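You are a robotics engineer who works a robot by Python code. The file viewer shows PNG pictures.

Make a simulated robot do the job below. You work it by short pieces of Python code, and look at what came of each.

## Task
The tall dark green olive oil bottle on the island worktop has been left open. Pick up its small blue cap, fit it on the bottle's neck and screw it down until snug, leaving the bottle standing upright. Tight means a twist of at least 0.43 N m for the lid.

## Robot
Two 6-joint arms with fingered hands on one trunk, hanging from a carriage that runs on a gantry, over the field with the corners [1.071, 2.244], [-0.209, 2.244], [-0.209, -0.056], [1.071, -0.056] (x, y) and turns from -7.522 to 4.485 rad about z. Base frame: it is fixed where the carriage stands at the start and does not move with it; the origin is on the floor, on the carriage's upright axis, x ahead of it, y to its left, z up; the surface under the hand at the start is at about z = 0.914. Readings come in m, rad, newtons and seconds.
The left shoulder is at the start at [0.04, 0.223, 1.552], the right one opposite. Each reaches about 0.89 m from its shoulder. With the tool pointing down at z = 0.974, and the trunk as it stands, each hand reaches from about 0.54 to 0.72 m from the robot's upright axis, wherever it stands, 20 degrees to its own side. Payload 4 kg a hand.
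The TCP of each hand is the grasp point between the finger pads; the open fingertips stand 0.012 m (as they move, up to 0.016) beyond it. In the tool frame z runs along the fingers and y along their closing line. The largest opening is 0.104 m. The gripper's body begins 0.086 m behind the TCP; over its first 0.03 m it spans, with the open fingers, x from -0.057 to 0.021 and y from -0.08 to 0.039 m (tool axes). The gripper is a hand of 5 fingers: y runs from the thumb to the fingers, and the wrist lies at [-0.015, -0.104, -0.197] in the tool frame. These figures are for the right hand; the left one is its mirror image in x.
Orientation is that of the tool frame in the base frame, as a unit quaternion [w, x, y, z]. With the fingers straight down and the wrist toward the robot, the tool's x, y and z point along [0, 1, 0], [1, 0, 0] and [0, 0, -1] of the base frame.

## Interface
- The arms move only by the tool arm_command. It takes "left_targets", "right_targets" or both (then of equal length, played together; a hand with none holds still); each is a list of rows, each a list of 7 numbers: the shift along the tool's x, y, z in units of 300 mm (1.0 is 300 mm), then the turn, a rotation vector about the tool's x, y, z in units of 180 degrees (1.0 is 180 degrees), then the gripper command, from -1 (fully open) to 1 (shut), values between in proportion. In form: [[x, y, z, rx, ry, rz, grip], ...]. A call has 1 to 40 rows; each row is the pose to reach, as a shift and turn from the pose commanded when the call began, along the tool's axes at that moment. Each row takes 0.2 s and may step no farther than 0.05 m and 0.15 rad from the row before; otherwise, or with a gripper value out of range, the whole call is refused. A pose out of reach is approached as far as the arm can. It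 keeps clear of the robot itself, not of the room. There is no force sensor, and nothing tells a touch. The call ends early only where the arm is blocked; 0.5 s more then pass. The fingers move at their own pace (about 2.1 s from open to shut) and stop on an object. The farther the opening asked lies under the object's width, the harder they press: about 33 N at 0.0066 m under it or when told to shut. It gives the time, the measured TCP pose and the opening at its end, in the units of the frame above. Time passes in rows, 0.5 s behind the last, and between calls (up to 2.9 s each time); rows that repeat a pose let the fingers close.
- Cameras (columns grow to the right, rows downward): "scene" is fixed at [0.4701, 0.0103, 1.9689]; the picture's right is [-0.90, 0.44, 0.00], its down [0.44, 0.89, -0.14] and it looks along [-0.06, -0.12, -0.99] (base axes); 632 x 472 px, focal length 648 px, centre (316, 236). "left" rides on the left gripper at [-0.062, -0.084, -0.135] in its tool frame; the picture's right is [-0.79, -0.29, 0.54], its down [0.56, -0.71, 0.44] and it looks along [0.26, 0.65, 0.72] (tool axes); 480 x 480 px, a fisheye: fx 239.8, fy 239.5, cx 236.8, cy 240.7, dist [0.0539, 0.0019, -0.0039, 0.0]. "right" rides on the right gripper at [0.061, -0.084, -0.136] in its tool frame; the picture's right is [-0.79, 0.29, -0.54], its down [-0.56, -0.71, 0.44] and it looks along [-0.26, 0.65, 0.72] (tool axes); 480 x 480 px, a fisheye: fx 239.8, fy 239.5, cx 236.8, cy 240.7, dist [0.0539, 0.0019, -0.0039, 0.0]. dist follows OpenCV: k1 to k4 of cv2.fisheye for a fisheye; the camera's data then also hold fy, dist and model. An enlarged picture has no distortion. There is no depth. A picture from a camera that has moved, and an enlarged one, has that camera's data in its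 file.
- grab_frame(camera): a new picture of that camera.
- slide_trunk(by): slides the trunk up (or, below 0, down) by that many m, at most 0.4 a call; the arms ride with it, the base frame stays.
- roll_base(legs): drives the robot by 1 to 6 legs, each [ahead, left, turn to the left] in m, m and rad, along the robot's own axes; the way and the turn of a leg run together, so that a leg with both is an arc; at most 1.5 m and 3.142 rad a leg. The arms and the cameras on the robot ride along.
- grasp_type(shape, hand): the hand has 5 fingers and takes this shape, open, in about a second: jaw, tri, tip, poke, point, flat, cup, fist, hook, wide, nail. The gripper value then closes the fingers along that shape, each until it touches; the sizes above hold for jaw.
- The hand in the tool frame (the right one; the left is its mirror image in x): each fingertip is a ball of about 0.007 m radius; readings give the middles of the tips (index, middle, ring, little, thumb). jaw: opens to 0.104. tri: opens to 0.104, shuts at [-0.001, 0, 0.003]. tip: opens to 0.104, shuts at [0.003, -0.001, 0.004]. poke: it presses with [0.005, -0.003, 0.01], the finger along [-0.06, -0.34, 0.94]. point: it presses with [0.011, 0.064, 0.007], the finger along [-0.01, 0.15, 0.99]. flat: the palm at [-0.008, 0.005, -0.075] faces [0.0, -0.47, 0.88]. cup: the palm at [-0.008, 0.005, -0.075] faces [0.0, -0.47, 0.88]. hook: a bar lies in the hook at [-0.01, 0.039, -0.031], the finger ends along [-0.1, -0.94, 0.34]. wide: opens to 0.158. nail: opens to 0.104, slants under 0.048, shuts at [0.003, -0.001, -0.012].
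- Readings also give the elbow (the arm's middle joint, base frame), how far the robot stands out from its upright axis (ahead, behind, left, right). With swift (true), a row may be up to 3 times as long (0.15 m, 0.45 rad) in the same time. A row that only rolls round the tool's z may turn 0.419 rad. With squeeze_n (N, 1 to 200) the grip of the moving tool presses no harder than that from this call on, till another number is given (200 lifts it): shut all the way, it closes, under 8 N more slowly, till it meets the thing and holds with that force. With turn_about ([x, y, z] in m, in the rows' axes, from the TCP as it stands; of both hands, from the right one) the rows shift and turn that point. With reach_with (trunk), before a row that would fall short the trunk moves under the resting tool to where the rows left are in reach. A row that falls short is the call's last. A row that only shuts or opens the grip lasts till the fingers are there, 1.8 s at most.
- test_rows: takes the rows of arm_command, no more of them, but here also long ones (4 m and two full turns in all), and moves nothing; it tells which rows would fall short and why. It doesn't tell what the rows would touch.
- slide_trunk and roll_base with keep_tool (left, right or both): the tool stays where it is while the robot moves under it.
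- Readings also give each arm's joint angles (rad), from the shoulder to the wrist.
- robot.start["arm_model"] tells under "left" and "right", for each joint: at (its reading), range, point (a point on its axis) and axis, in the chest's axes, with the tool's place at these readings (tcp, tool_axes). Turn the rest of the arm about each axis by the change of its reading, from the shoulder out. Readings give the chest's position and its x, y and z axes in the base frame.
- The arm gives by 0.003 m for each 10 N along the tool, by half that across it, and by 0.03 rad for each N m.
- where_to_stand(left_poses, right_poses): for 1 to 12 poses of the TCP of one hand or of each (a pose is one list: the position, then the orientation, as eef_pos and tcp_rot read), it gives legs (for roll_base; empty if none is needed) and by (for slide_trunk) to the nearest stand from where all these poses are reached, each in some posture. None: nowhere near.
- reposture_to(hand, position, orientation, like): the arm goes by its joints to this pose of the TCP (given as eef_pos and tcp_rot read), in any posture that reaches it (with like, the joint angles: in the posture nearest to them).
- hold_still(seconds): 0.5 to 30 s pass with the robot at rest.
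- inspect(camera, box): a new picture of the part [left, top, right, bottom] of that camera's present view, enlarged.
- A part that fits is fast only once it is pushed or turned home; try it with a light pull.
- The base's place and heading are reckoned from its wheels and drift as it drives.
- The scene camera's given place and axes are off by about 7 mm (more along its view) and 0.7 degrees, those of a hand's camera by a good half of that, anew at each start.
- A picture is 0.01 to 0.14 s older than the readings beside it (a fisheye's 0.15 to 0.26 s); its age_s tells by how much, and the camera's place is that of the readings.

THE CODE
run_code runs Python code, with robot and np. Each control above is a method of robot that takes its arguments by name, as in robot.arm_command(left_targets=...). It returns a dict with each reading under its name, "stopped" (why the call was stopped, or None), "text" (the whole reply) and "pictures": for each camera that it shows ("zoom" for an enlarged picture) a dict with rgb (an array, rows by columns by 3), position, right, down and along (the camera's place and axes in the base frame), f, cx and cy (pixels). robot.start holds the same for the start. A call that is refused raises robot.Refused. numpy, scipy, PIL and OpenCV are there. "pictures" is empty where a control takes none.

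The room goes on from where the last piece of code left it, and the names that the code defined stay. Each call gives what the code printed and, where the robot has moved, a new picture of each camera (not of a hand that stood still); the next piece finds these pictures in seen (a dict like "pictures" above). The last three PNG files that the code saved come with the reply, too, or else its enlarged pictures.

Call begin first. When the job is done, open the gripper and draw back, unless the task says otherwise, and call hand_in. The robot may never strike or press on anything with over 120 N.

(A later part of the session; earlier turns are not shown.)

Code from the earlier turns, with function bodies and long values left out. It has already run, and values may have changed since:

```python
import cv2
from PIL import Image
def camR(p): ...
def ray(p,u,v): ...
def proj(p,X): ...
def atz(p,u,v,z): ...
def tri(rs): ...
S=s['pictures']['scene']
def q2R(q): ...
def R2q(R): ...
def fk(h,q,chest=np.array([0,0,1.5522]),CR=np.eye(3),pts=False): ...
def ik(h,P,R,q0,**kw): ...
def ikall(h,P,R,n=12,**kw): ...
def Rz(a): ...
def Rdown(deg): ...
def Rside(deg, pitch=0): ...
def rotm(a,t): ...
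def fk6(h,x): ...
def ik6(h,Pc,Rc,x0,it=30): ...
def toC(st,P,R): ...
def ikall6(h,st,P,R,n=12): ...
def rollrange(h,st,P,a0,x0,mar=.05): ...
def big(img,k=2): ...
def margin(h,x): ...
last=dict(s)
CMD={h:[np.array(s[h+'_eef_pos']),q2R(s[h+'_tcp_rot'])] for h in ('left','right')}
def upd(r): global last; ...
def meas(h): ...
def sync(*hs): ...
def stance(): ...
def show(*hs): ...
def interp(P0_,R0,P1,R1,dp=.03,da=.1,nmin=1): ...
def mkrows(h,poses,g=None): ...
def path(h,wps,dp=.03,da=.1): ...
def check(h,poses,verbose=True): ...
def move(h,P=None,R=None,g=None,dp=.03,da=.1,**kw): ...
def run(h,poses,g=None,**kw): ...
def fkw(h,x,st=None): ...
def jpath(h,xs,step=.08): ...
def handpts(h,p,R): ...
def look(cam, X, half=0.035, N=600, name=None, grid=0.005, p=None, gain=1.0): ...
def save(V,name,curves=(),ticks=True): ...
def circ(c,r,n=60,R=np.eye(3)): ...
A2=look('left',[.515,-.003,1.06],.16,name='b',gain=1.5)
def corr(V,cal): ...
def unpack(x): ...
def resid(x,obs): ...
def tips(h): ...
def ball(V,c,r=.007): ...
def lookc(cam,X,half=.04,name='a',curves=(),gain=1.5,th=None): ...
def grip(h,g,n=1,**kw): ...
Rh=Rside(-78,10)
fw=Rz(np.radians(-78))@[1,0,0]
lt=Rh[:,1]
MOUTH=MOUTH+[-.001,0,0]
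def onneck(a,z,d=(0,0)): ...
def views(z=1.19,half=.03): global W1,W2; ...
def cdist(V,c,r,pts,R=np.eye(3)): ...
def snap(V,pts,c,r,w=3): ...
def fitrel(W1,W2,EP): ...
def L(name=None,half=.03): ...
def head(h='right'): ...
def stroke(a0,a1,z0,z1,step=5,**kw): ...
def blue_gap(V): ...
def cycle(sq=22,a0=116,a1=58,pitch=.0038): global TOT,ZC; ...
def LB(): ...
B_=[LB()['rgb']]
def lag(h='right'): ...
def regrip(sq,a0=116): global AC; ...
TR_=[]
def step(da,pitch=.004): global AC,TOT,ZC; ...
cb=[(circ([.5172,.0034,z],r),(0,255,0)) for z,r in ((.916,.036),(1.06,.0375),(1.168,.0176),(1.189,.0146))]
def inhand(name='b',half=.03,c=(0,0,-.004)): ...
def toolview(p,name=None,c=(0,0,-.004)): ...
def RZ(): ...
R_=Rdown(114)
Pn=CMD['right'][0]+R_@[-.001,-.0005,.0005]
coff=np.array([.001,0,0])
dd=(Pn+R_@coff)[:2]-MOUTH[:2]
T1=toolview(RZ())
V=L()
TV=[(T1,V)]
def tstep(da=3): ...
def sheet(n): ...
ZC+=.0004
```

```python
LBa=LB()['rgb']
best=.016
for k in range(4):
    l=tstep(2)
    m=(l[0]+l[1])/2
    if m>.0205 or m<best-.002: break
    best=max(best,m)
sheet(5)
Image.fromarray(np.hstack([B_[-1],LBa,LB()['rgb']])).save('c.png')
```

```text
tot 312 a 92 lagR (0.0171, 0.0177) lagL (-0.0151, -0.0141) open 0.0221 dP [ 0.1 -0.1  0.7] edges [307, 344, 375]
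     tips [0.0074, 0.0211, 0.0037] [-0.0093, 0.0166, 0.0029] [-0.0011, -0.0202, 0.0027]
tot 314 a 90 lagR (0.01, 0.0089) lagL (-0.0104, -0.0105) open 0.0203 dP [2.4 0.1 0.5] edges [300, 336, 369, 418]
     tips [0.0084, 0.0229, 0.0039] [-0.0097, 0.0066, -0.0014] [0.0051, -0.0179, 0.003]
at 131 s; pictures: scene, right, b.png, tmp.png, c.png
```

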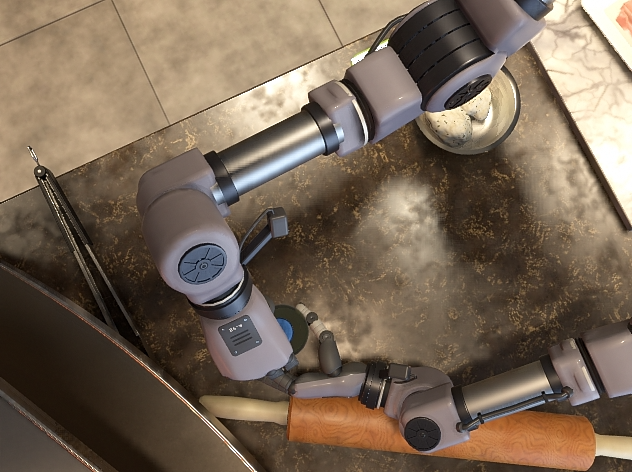

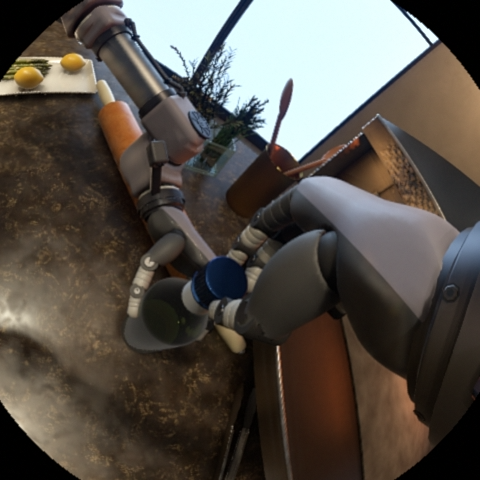

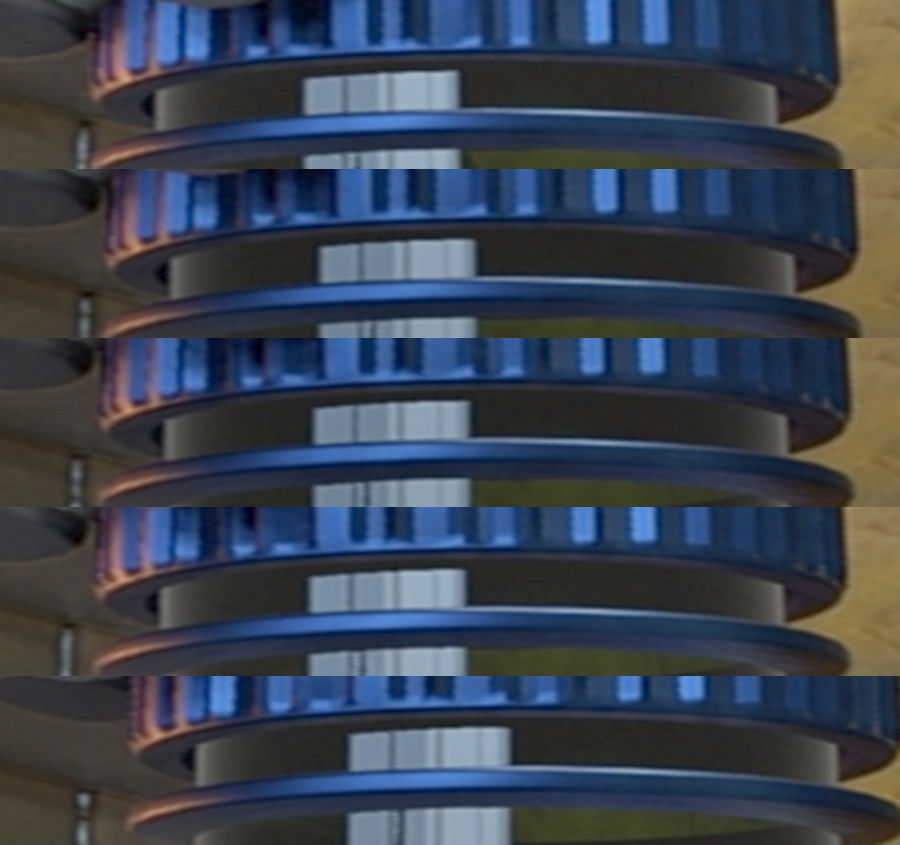

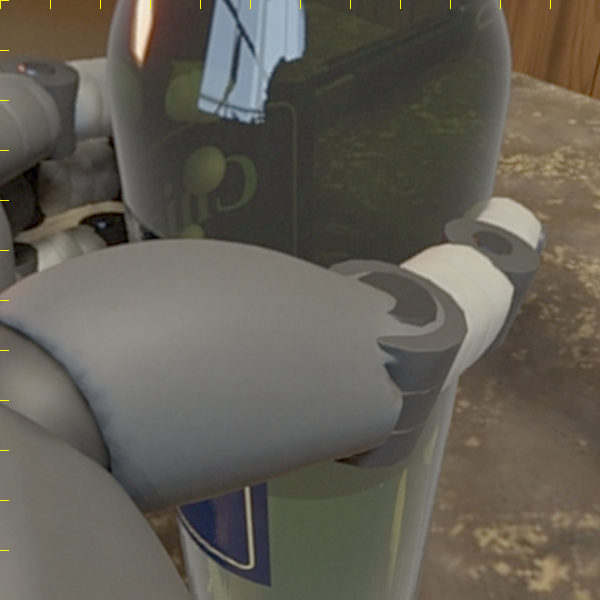

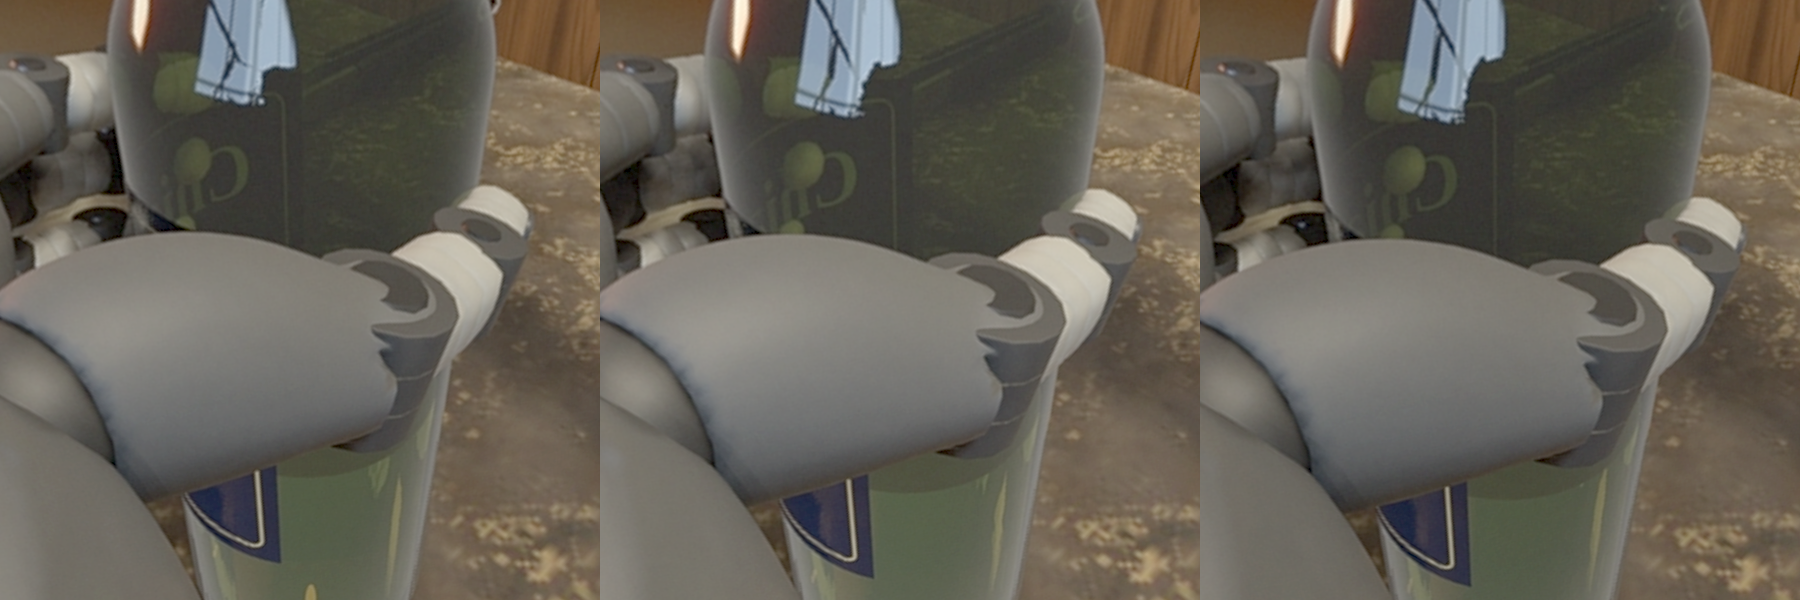

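```python
grip('right',1.,2,squeeze_n=6)
grip('right',.2);grip('right',-.25)
show();print(lag(),lag('left'))
V=L('a');print(blue_gap(V));Vrel=V
run('right',[onneck(90,1.20,dd),onneck(90,1.215,dd),onneck(90,1.23,dd)])
move('right',[.47,-.10,1.235],Rdown(80))
N6=lookc('scene',[.517,.003,1.168],.05,'b',cb)
Image.fromarray(LB()['rgb']).save('c.png')
import os;os.remove('tmp.png')
```

```text
t 135.4 stopped None chest [-0.0609, 0.0195, 1.5846]
left [0.5145 0.0025 1.0616] dP mm [ 0.5 -0.3  2.6] dR [-0.0005 -0.0083 -0.001 ] open 0.0566 q [0.307, -0.103, 0.0, 0.922, 1.695, -0.654, -0.494]
right [0.515  0.0072 1.1906] dP mm [0.7 0.6 0. ] dR [0.    0.002 0.002] open 0.0654 q [0.719, -0.105, 0.0, 0.96, -2.578, 1.627, 1.684]
(0.002, 0.0036) (-0.001, 0.0008)
[315, 351, 384]
check right n 4 margin 0.17 jump 0.11 err 0.0000 [ 0.55  0.12  1.41 -2.37  1.79  1.93] elbow [ 0.183 -0.246  1.308]
at 138 s; pictures: scene, right, a.png, b.png, c.png
```

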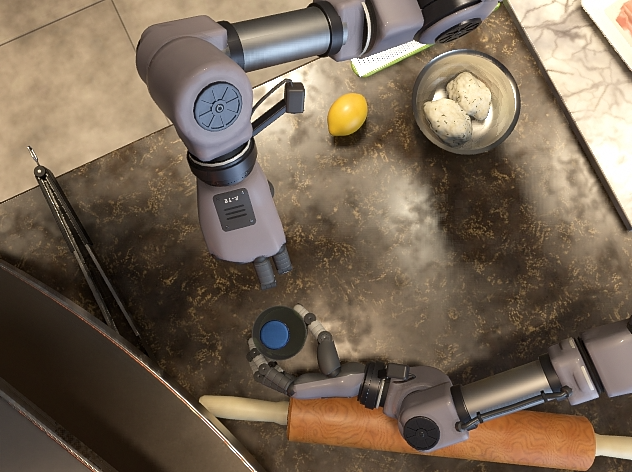

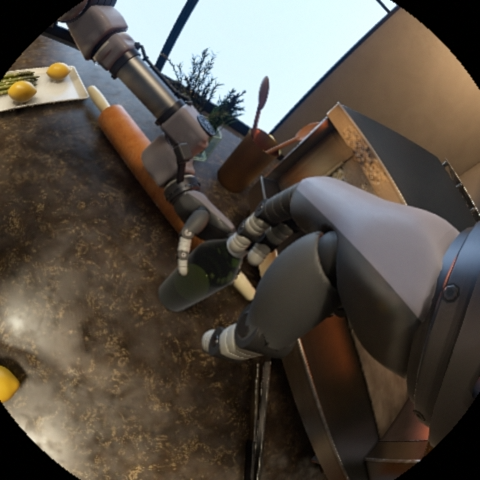

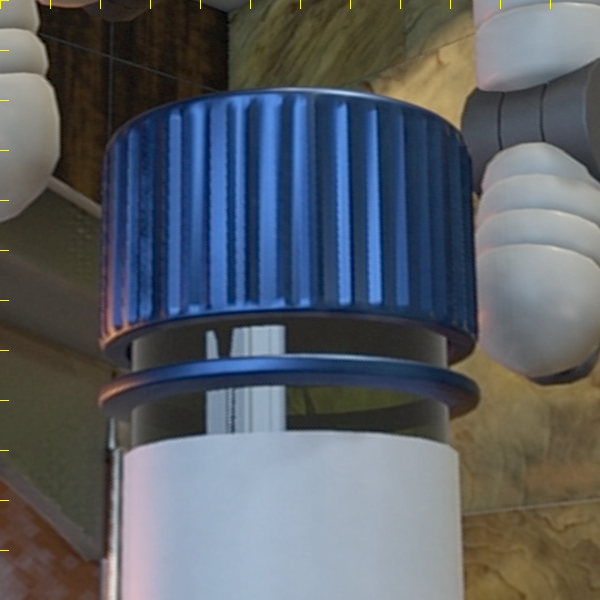

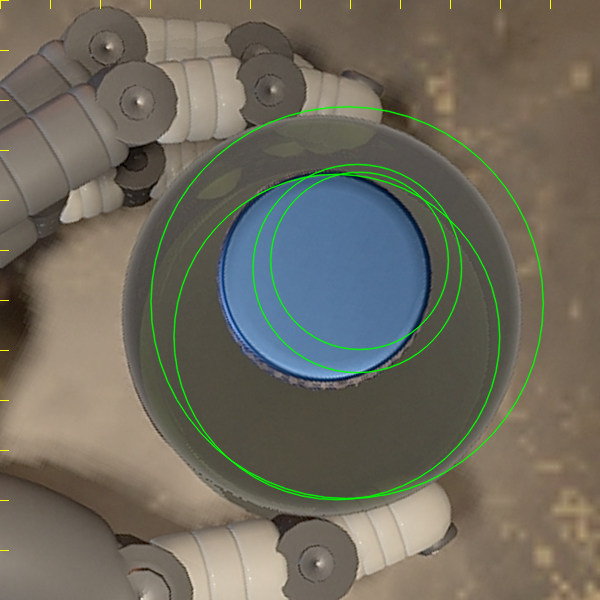

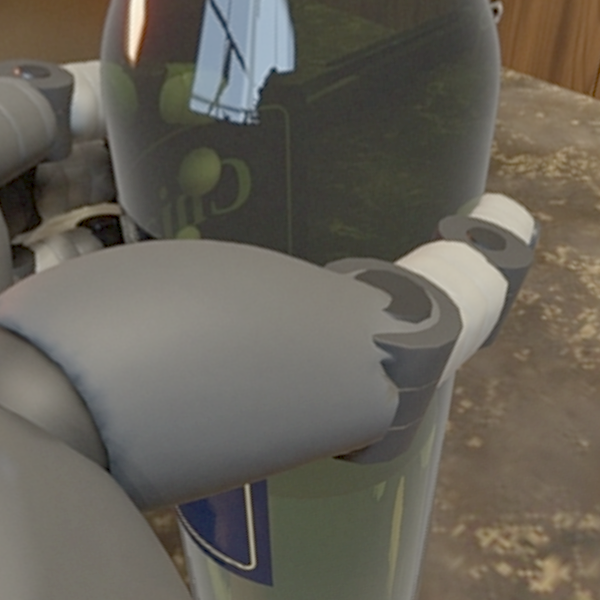

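```python
dd=dd+[-.001,.0018];coff=np.array([0.,0,0]);ZC=1.1907
run('right',path('right',[onneck(100,1.235,dd),onneck(114,1.225,dd)],dp=.02))
run('right',[onneck(114,z,dd) for z in (1.215,1.205,1.197,ZC)])
grip('right',.15);show('right')
T1=toolview(RZ());V=L()
Image.fromarray(np.hstack([T1['ov'],V['rgb']])).save('a.png');os.remove('tmp.png')
```

```text
t 142.7 stopped None chest [-0.0608, 0.0195, 1.5846]
right [0.5128 0.0083 1.1909] dP mm [ 0.5 -0.1  0.2] dR [ 0.0004 -0.002   0.0022] open 0.0442 q [0.906, -0.119, 0.0, 0.614, -2.599, 1.724, 1.279]
at 143 s; pictures: scene, right, a.png
```

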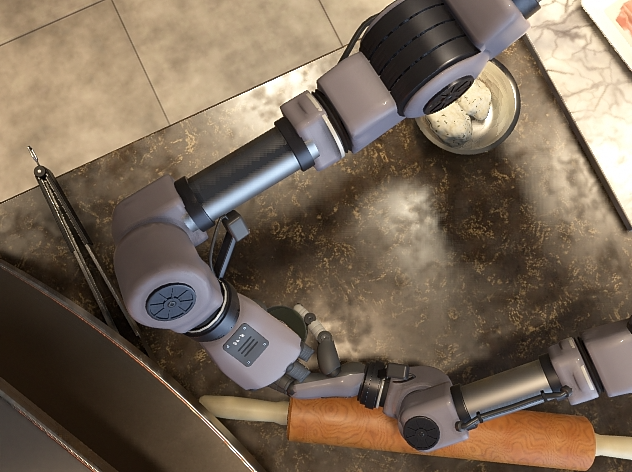

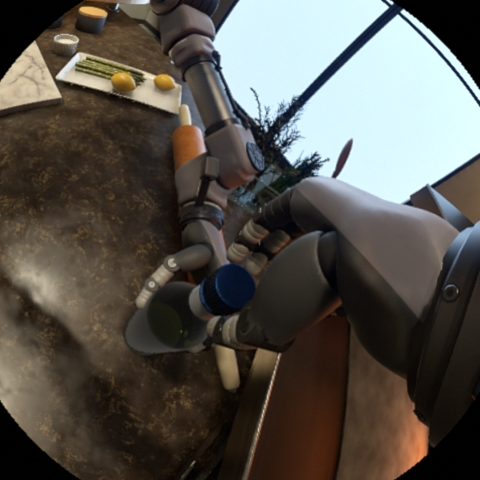

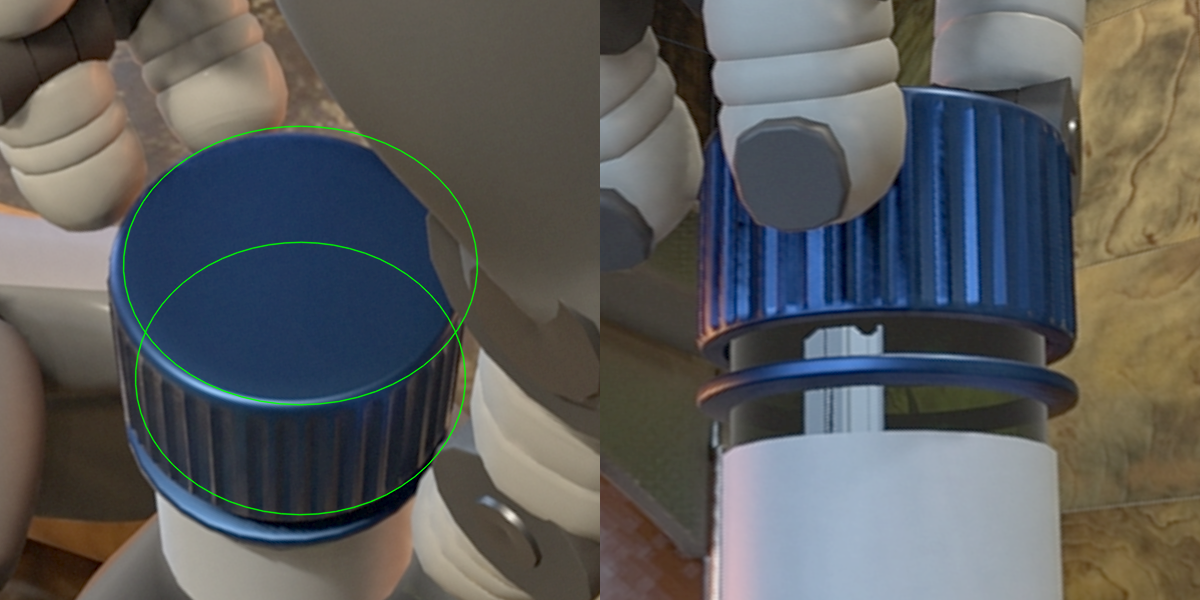

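```python
Pn=CMD['right'][0]+R_@[.002,-.0002,0]
coff=np.array([-.0005,0,0]);dd=(Pn+R_@coff)[:2]-MOUTH[:2];ZC=Pn[2];AC=114
run('right',[onneck(114,ZC,dd)]*2)
grip('right',1.,2,squeeze_n=6);grip('right',1.,2,squeeze_n=18);grip('right',1.,3,squeeze_n=200)
print(last['right_fingertips'],lag(),lag('left'))
TV=[(toolview(RZ()),L())];ZC+=.0004
for da in (4,4,4,3):
    l=tstep(da)
sheet(5);os.remove('tmp.png')
```

```text
[[0.0076, 0.0188, 0.0041], [-0.0107, 0.019, 0.0041], [-0.0276, -0.0038, -0.066], [-0.0426, -0.0062, -0.0704], [0.0004, -0.0203, 0.0027]] (0.0022, 0.0022) (-0.0, 0.0006)
tot 318 a 110 lagR (0.0026, 0.0049) lagL (-0.003, -0.0018) open 0.0217 dP [-0.7 -1.3  0.8] edges [315, 351, 383]
     tips [0.0076, 0.0188, 0.0041] [-0.0097, 0.0198, 0.0039] [-0.0017, -0.021, 0.0018]
tot 322 a 106 lagR (0.0057, 0.0062) lagL (-0.003, -0.0052) open 0.0213 dP [-0.3 -0.1  1.3] edges [307, 342, 373]
     tips [0.0076, 0.0188, 0.0041] [-0.0097, 0.0198, 0.0039] [-0.0033, -0.0207, 0.0019]
tot 326 a 102 lagR (0.011, 0.0121) lagL (-0.0137, -0.0126) open 0.0211 dP [-0.6 -0.5  1.4] edges [323, 359, 390]
     tips [0.0074, 0.0184, 0.0038] [-0.0097, 0.0198, 0.0039] [-0.0042, -0.021, 0.0017]
tot 329 a 99 lagR (0.0172, 0.019) lagL (-0.0177, -0.0155) open 0.0209 dP [0.2 0.3 1.5] edges [329, 365, 396]
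     tips [0.0074, 0.0184, 0.0038] [-0.0097, 0.0198, 0.0039] [-0.0042, -0.021, 0.0017]
at 150 s; pictures: scene, right, a.png, b.png
```

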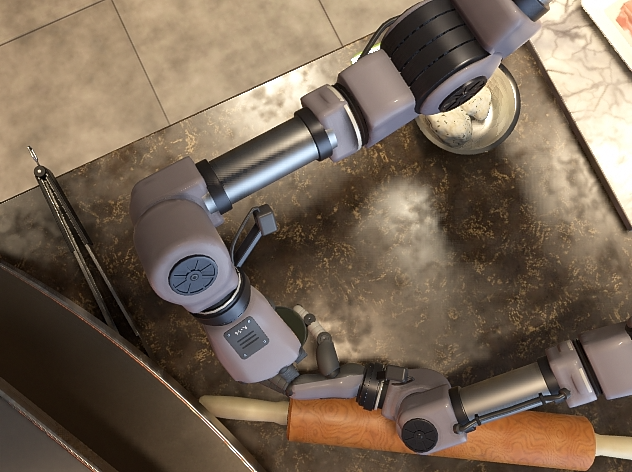

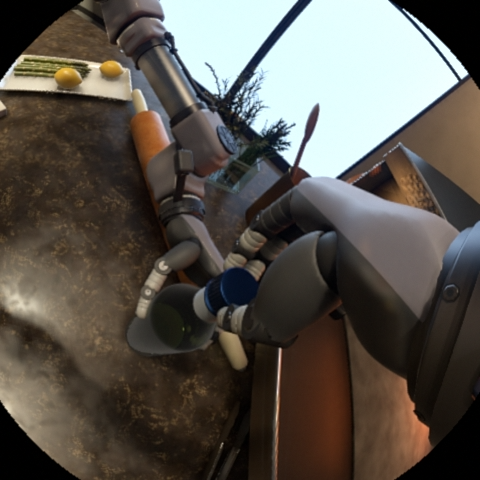

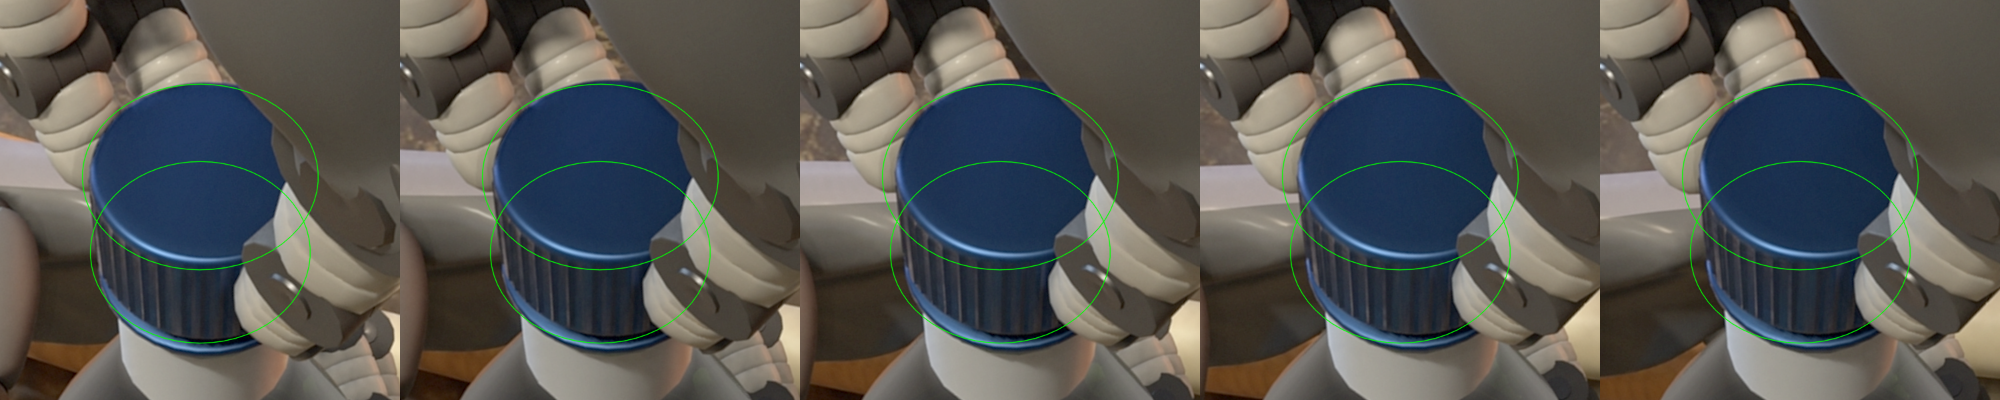

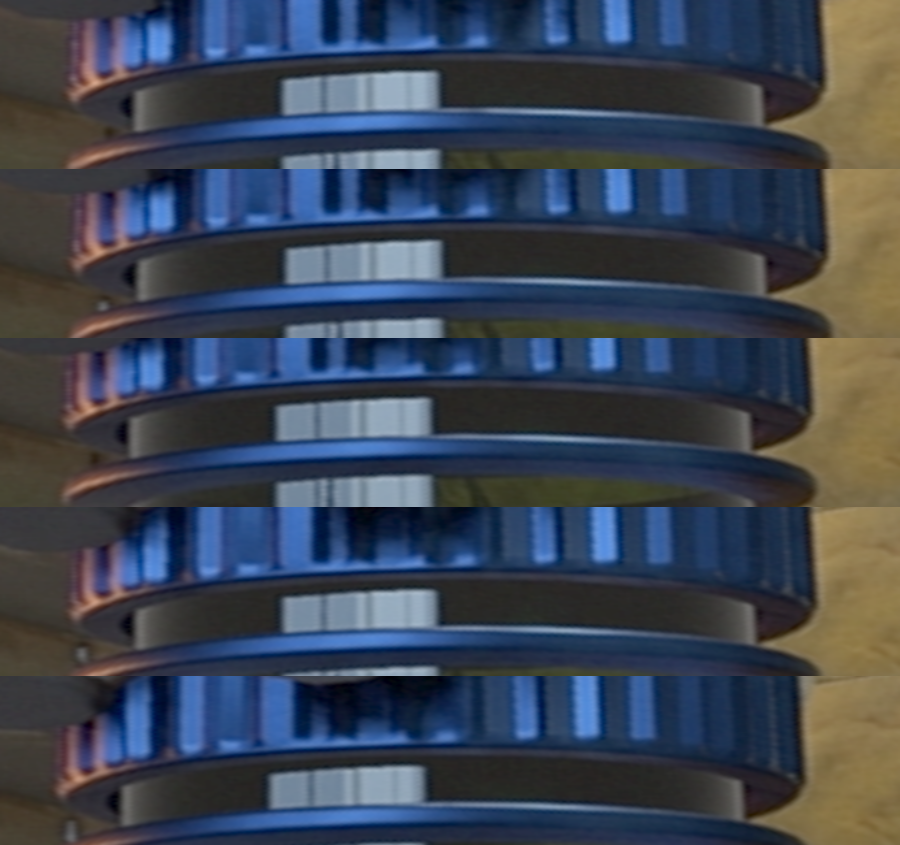

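```python
for da in (1.5,1.5):
    l=tstep(da)
    if (l[0]+l[1])/2>.0205 or (l[0]+l[1])/2<.016: break
stroke(AC,AC+7,ZC,ZC,step=3);AC+=7;print(lag(),lag('left'))
grip('right',1.,2,squeeze_n=6)
grip('right',.2);grip('right',-.3);print(lag(),lag('left'))
TV.append((toolview(RZ()),L()))
sheet(4);os.remove('tmp.png')
```

```text
tot 331 a 97.5 lagR (0.0213, 0.0204) lagL (-0.0197, -0.0179) open 0.0209 dP [-0.  -0.1  1.3] edges [310, 345, 376]
     tips [0.0074, 0.0184, 0.0038] [-0.0097, 0.0198, 0.0039] [-0.003, -0.0213, 0.003]
(0.0137, 0.0112) (-0.0159, -0.015)
(-0.0044, -0.0036) (0.0001, 0.0009)
at 156 s; pictures: scene, right, a.png, b.png
```

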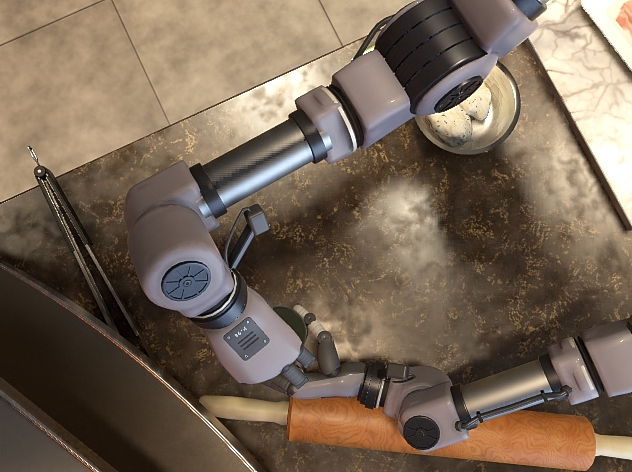

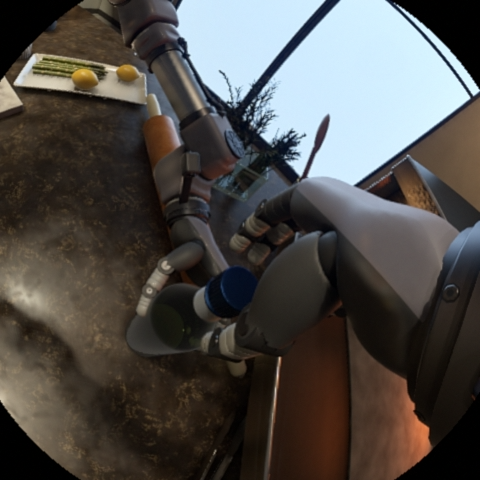

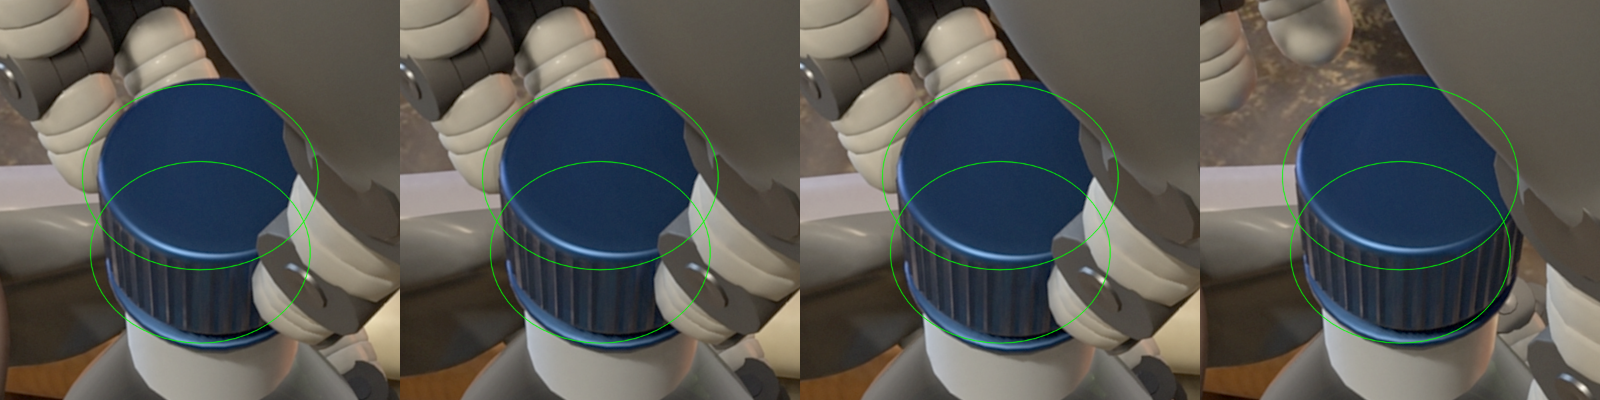

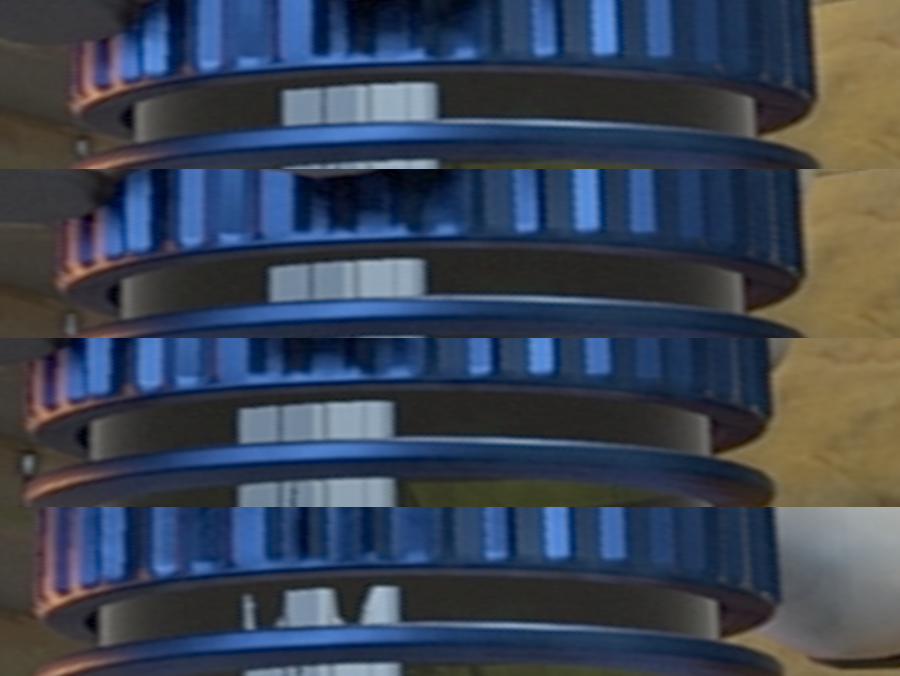

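```python
run('right',[onneck(AC,z,dd) for z in (1.20,1.212,1.225,1.24)])
move('right',[.47,-.10,1.245],Rdown(85))
move('right',[.41,-.22,1.23],Rdown(70),g=-1.)
grip('left',1.,2,squeeze_n=12);grip('left',1.,2,squeeze_n=5);grip('left',-.6);grip('left',-1.,2,squeeze_n=200)
show()
N7=lookc('scene',[.517,.003,1.10],.09,'a',cb)
```

```text
check right n 4 margin 0.15 jump 0.14 err 0.0000 [ 0.58  0.12  1.38 -2.36  1.84  1.86] elbow [ 0.193 -0.244  1.316]
check right n 5 margin 0.18 jump 0.09 err 0.0000 [ 0.32  0.5   1.62 -2.04  1.65  2.08] elbow [ 0.104 -0.368  1.308]
t 164.4 stopped None chest [-0.0608, 0.0195, 1.5846]
left [0.5144 0.0013 1.0602] dP mm [ 0.4 -1.5  1.2] dR [-0.0036  0.0014 -0.0001] open 0.0987 q [0.307, -0.105, 0.0, 0.927, 1.684, -0.653, -0.478]
right [ 0.4111 -0.2216  1.2307] dP mm [ 1.1 -1.6  0.7] dR [0.0003 0.002  0.0013] open 0.1026 q [0.328, 0.501, 0.0, 1.62, -2.035, 1.656, 2.084]
at 164 s; pictures: scene, right, left, a.png
```

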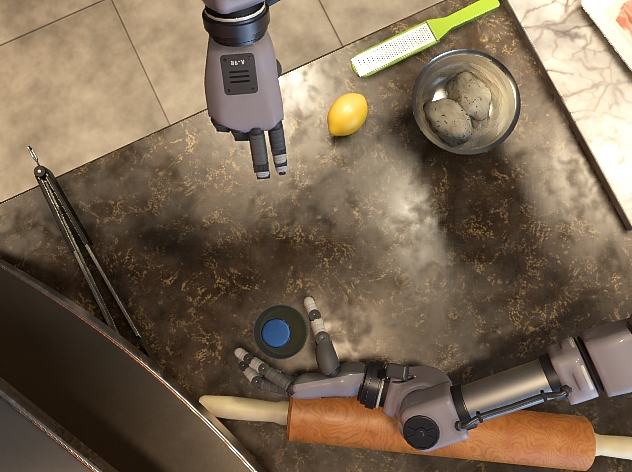

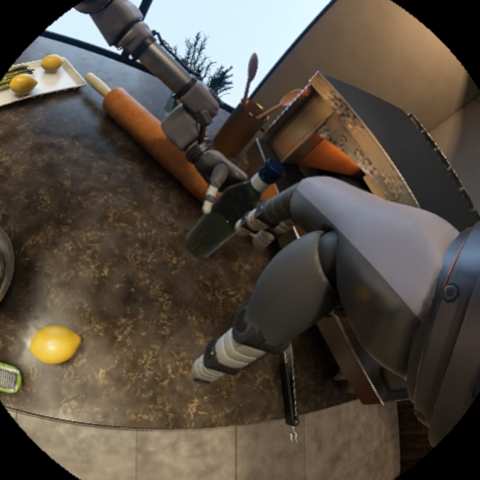

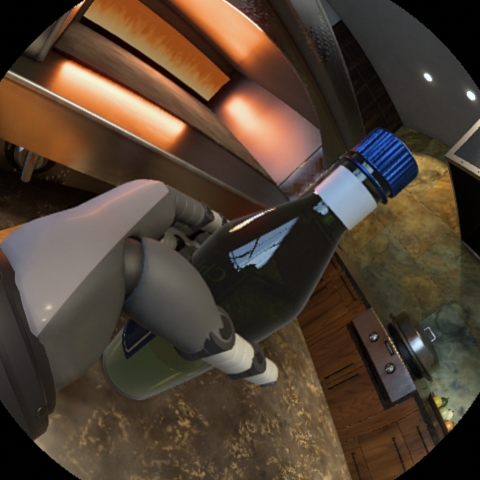

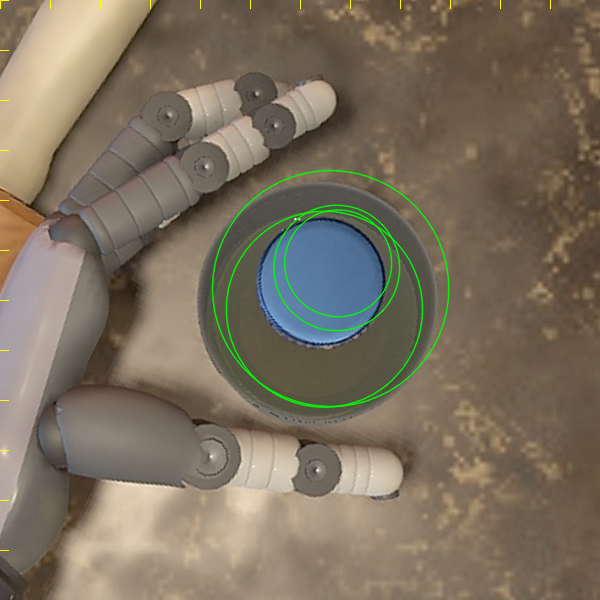

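```python
grip('left',-1.,2)
Pl=CMD['left'][0].copy()
ps=path('left',[(Pl-lt*.003-fw*.005+[0,0,.006],Rh),(Pl-lt*.003-fw*.07+[0,0,.028],Rh),(Pl-fw*.11+[0,0,.055],Rh),([.45,.16,1.16],Rside(-75,10))],dp=.015)
check('left',ps);run('left',ps);upd(robot.hold_still(seconds=2));show()
Fa=look('left',[.512,.008,1.175],.04,gain=1.5);Fb=look('left',[.515,-.003,1.06],.16,gain=1.5);Fc=look('right',[.512,.008,1.175],.04,gain=1.5)
Image.fromarray(np.hstack([Fa['rgb'],Fc['rgb']])).save('a.png');Image.fromarray(np.hstack([A2['rgb'],Fb['rgb']])).save('b.png')
Sf=robot.grab_frame(camera='scene')['pictures']['scene']
Image.fromarray(np.hstack([S['rgb'],Sf['rgb']])).save('c.png')
```

```text
check left n 16 margin 0.12 jump 0.07 err 0.0000 [-0.08  0.19  1.73  1.43 -0.66  0.2 ] elbow [-0.017  0.306  1.245]
t 170.6 stopped None chest [-0.0608, 0.0195, 1.5846]
left [0.4513 0.1592 1.1601] dP mm [ 1.3 -0.8  0.1] dR [-0.0033  0.0028  0.0002] open 0.0987 q [-0.077, 0.187, 0.0, 1.731, 1.422, -0.661, 0.213]
right [ 0.4111 -0.2216  1.2307] dP mm [ 1.1 -1.6  0.7] dR [0.0003 0.002  0.0013] open 0.1026 q [0.328, 0.501, 0.0, 1.62, -2.035, 1.656, 2.084]
at 171 s; pictures: scene, left, a.png, b.png, c.png
```

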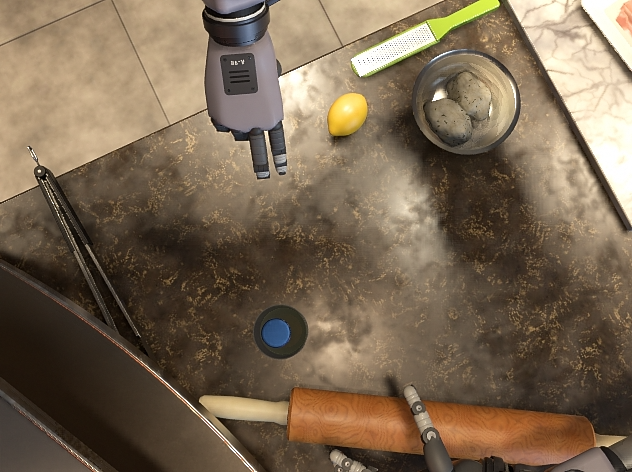

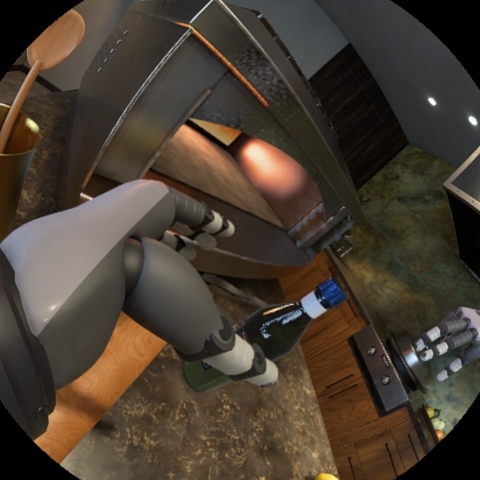

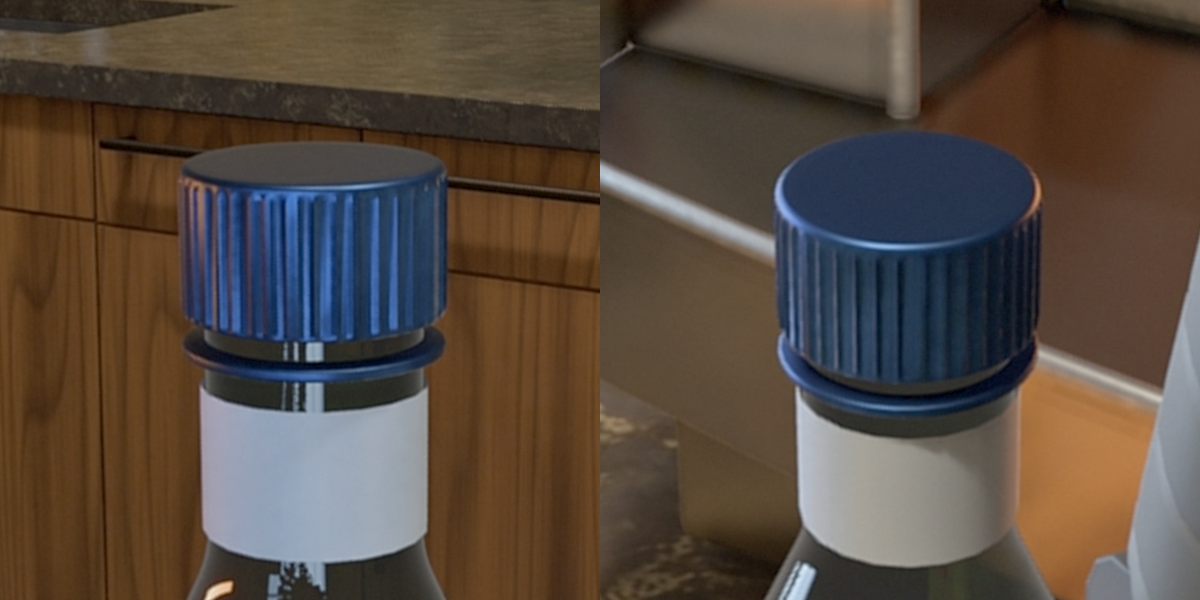

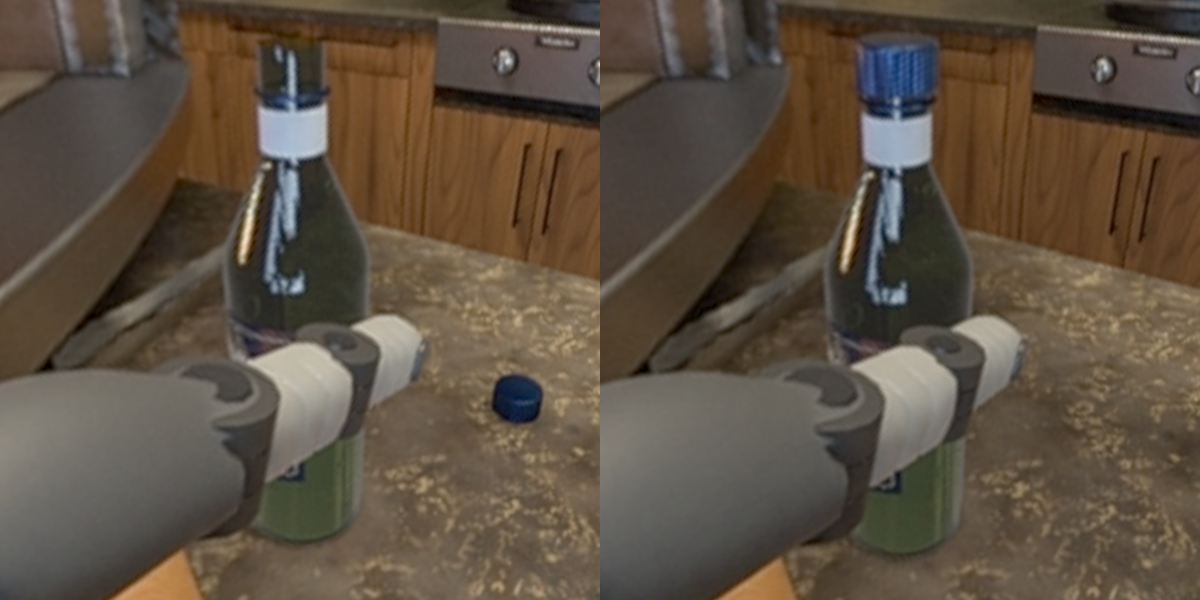

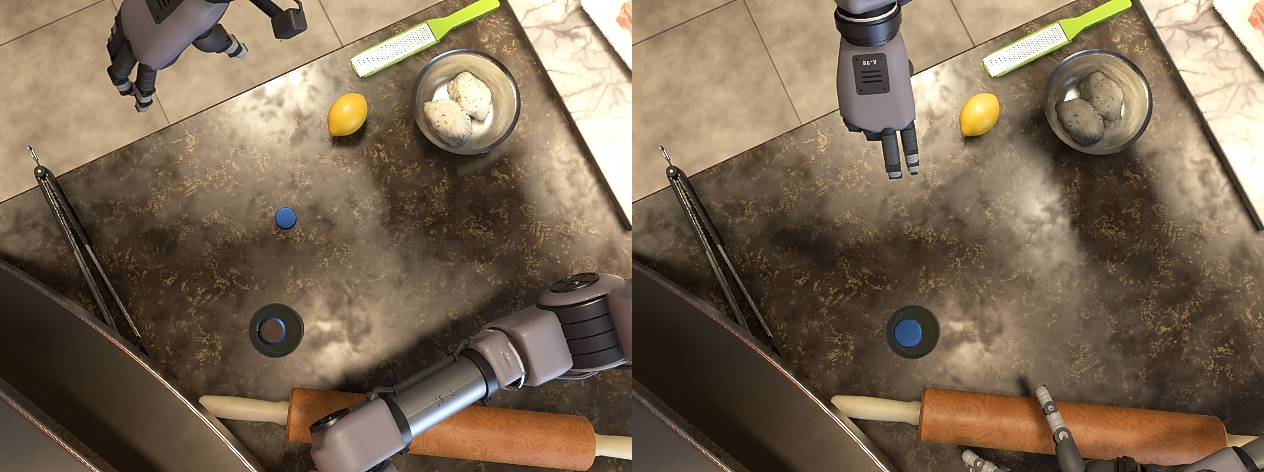

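Request:
hand_in()

```text
Handed in.
```

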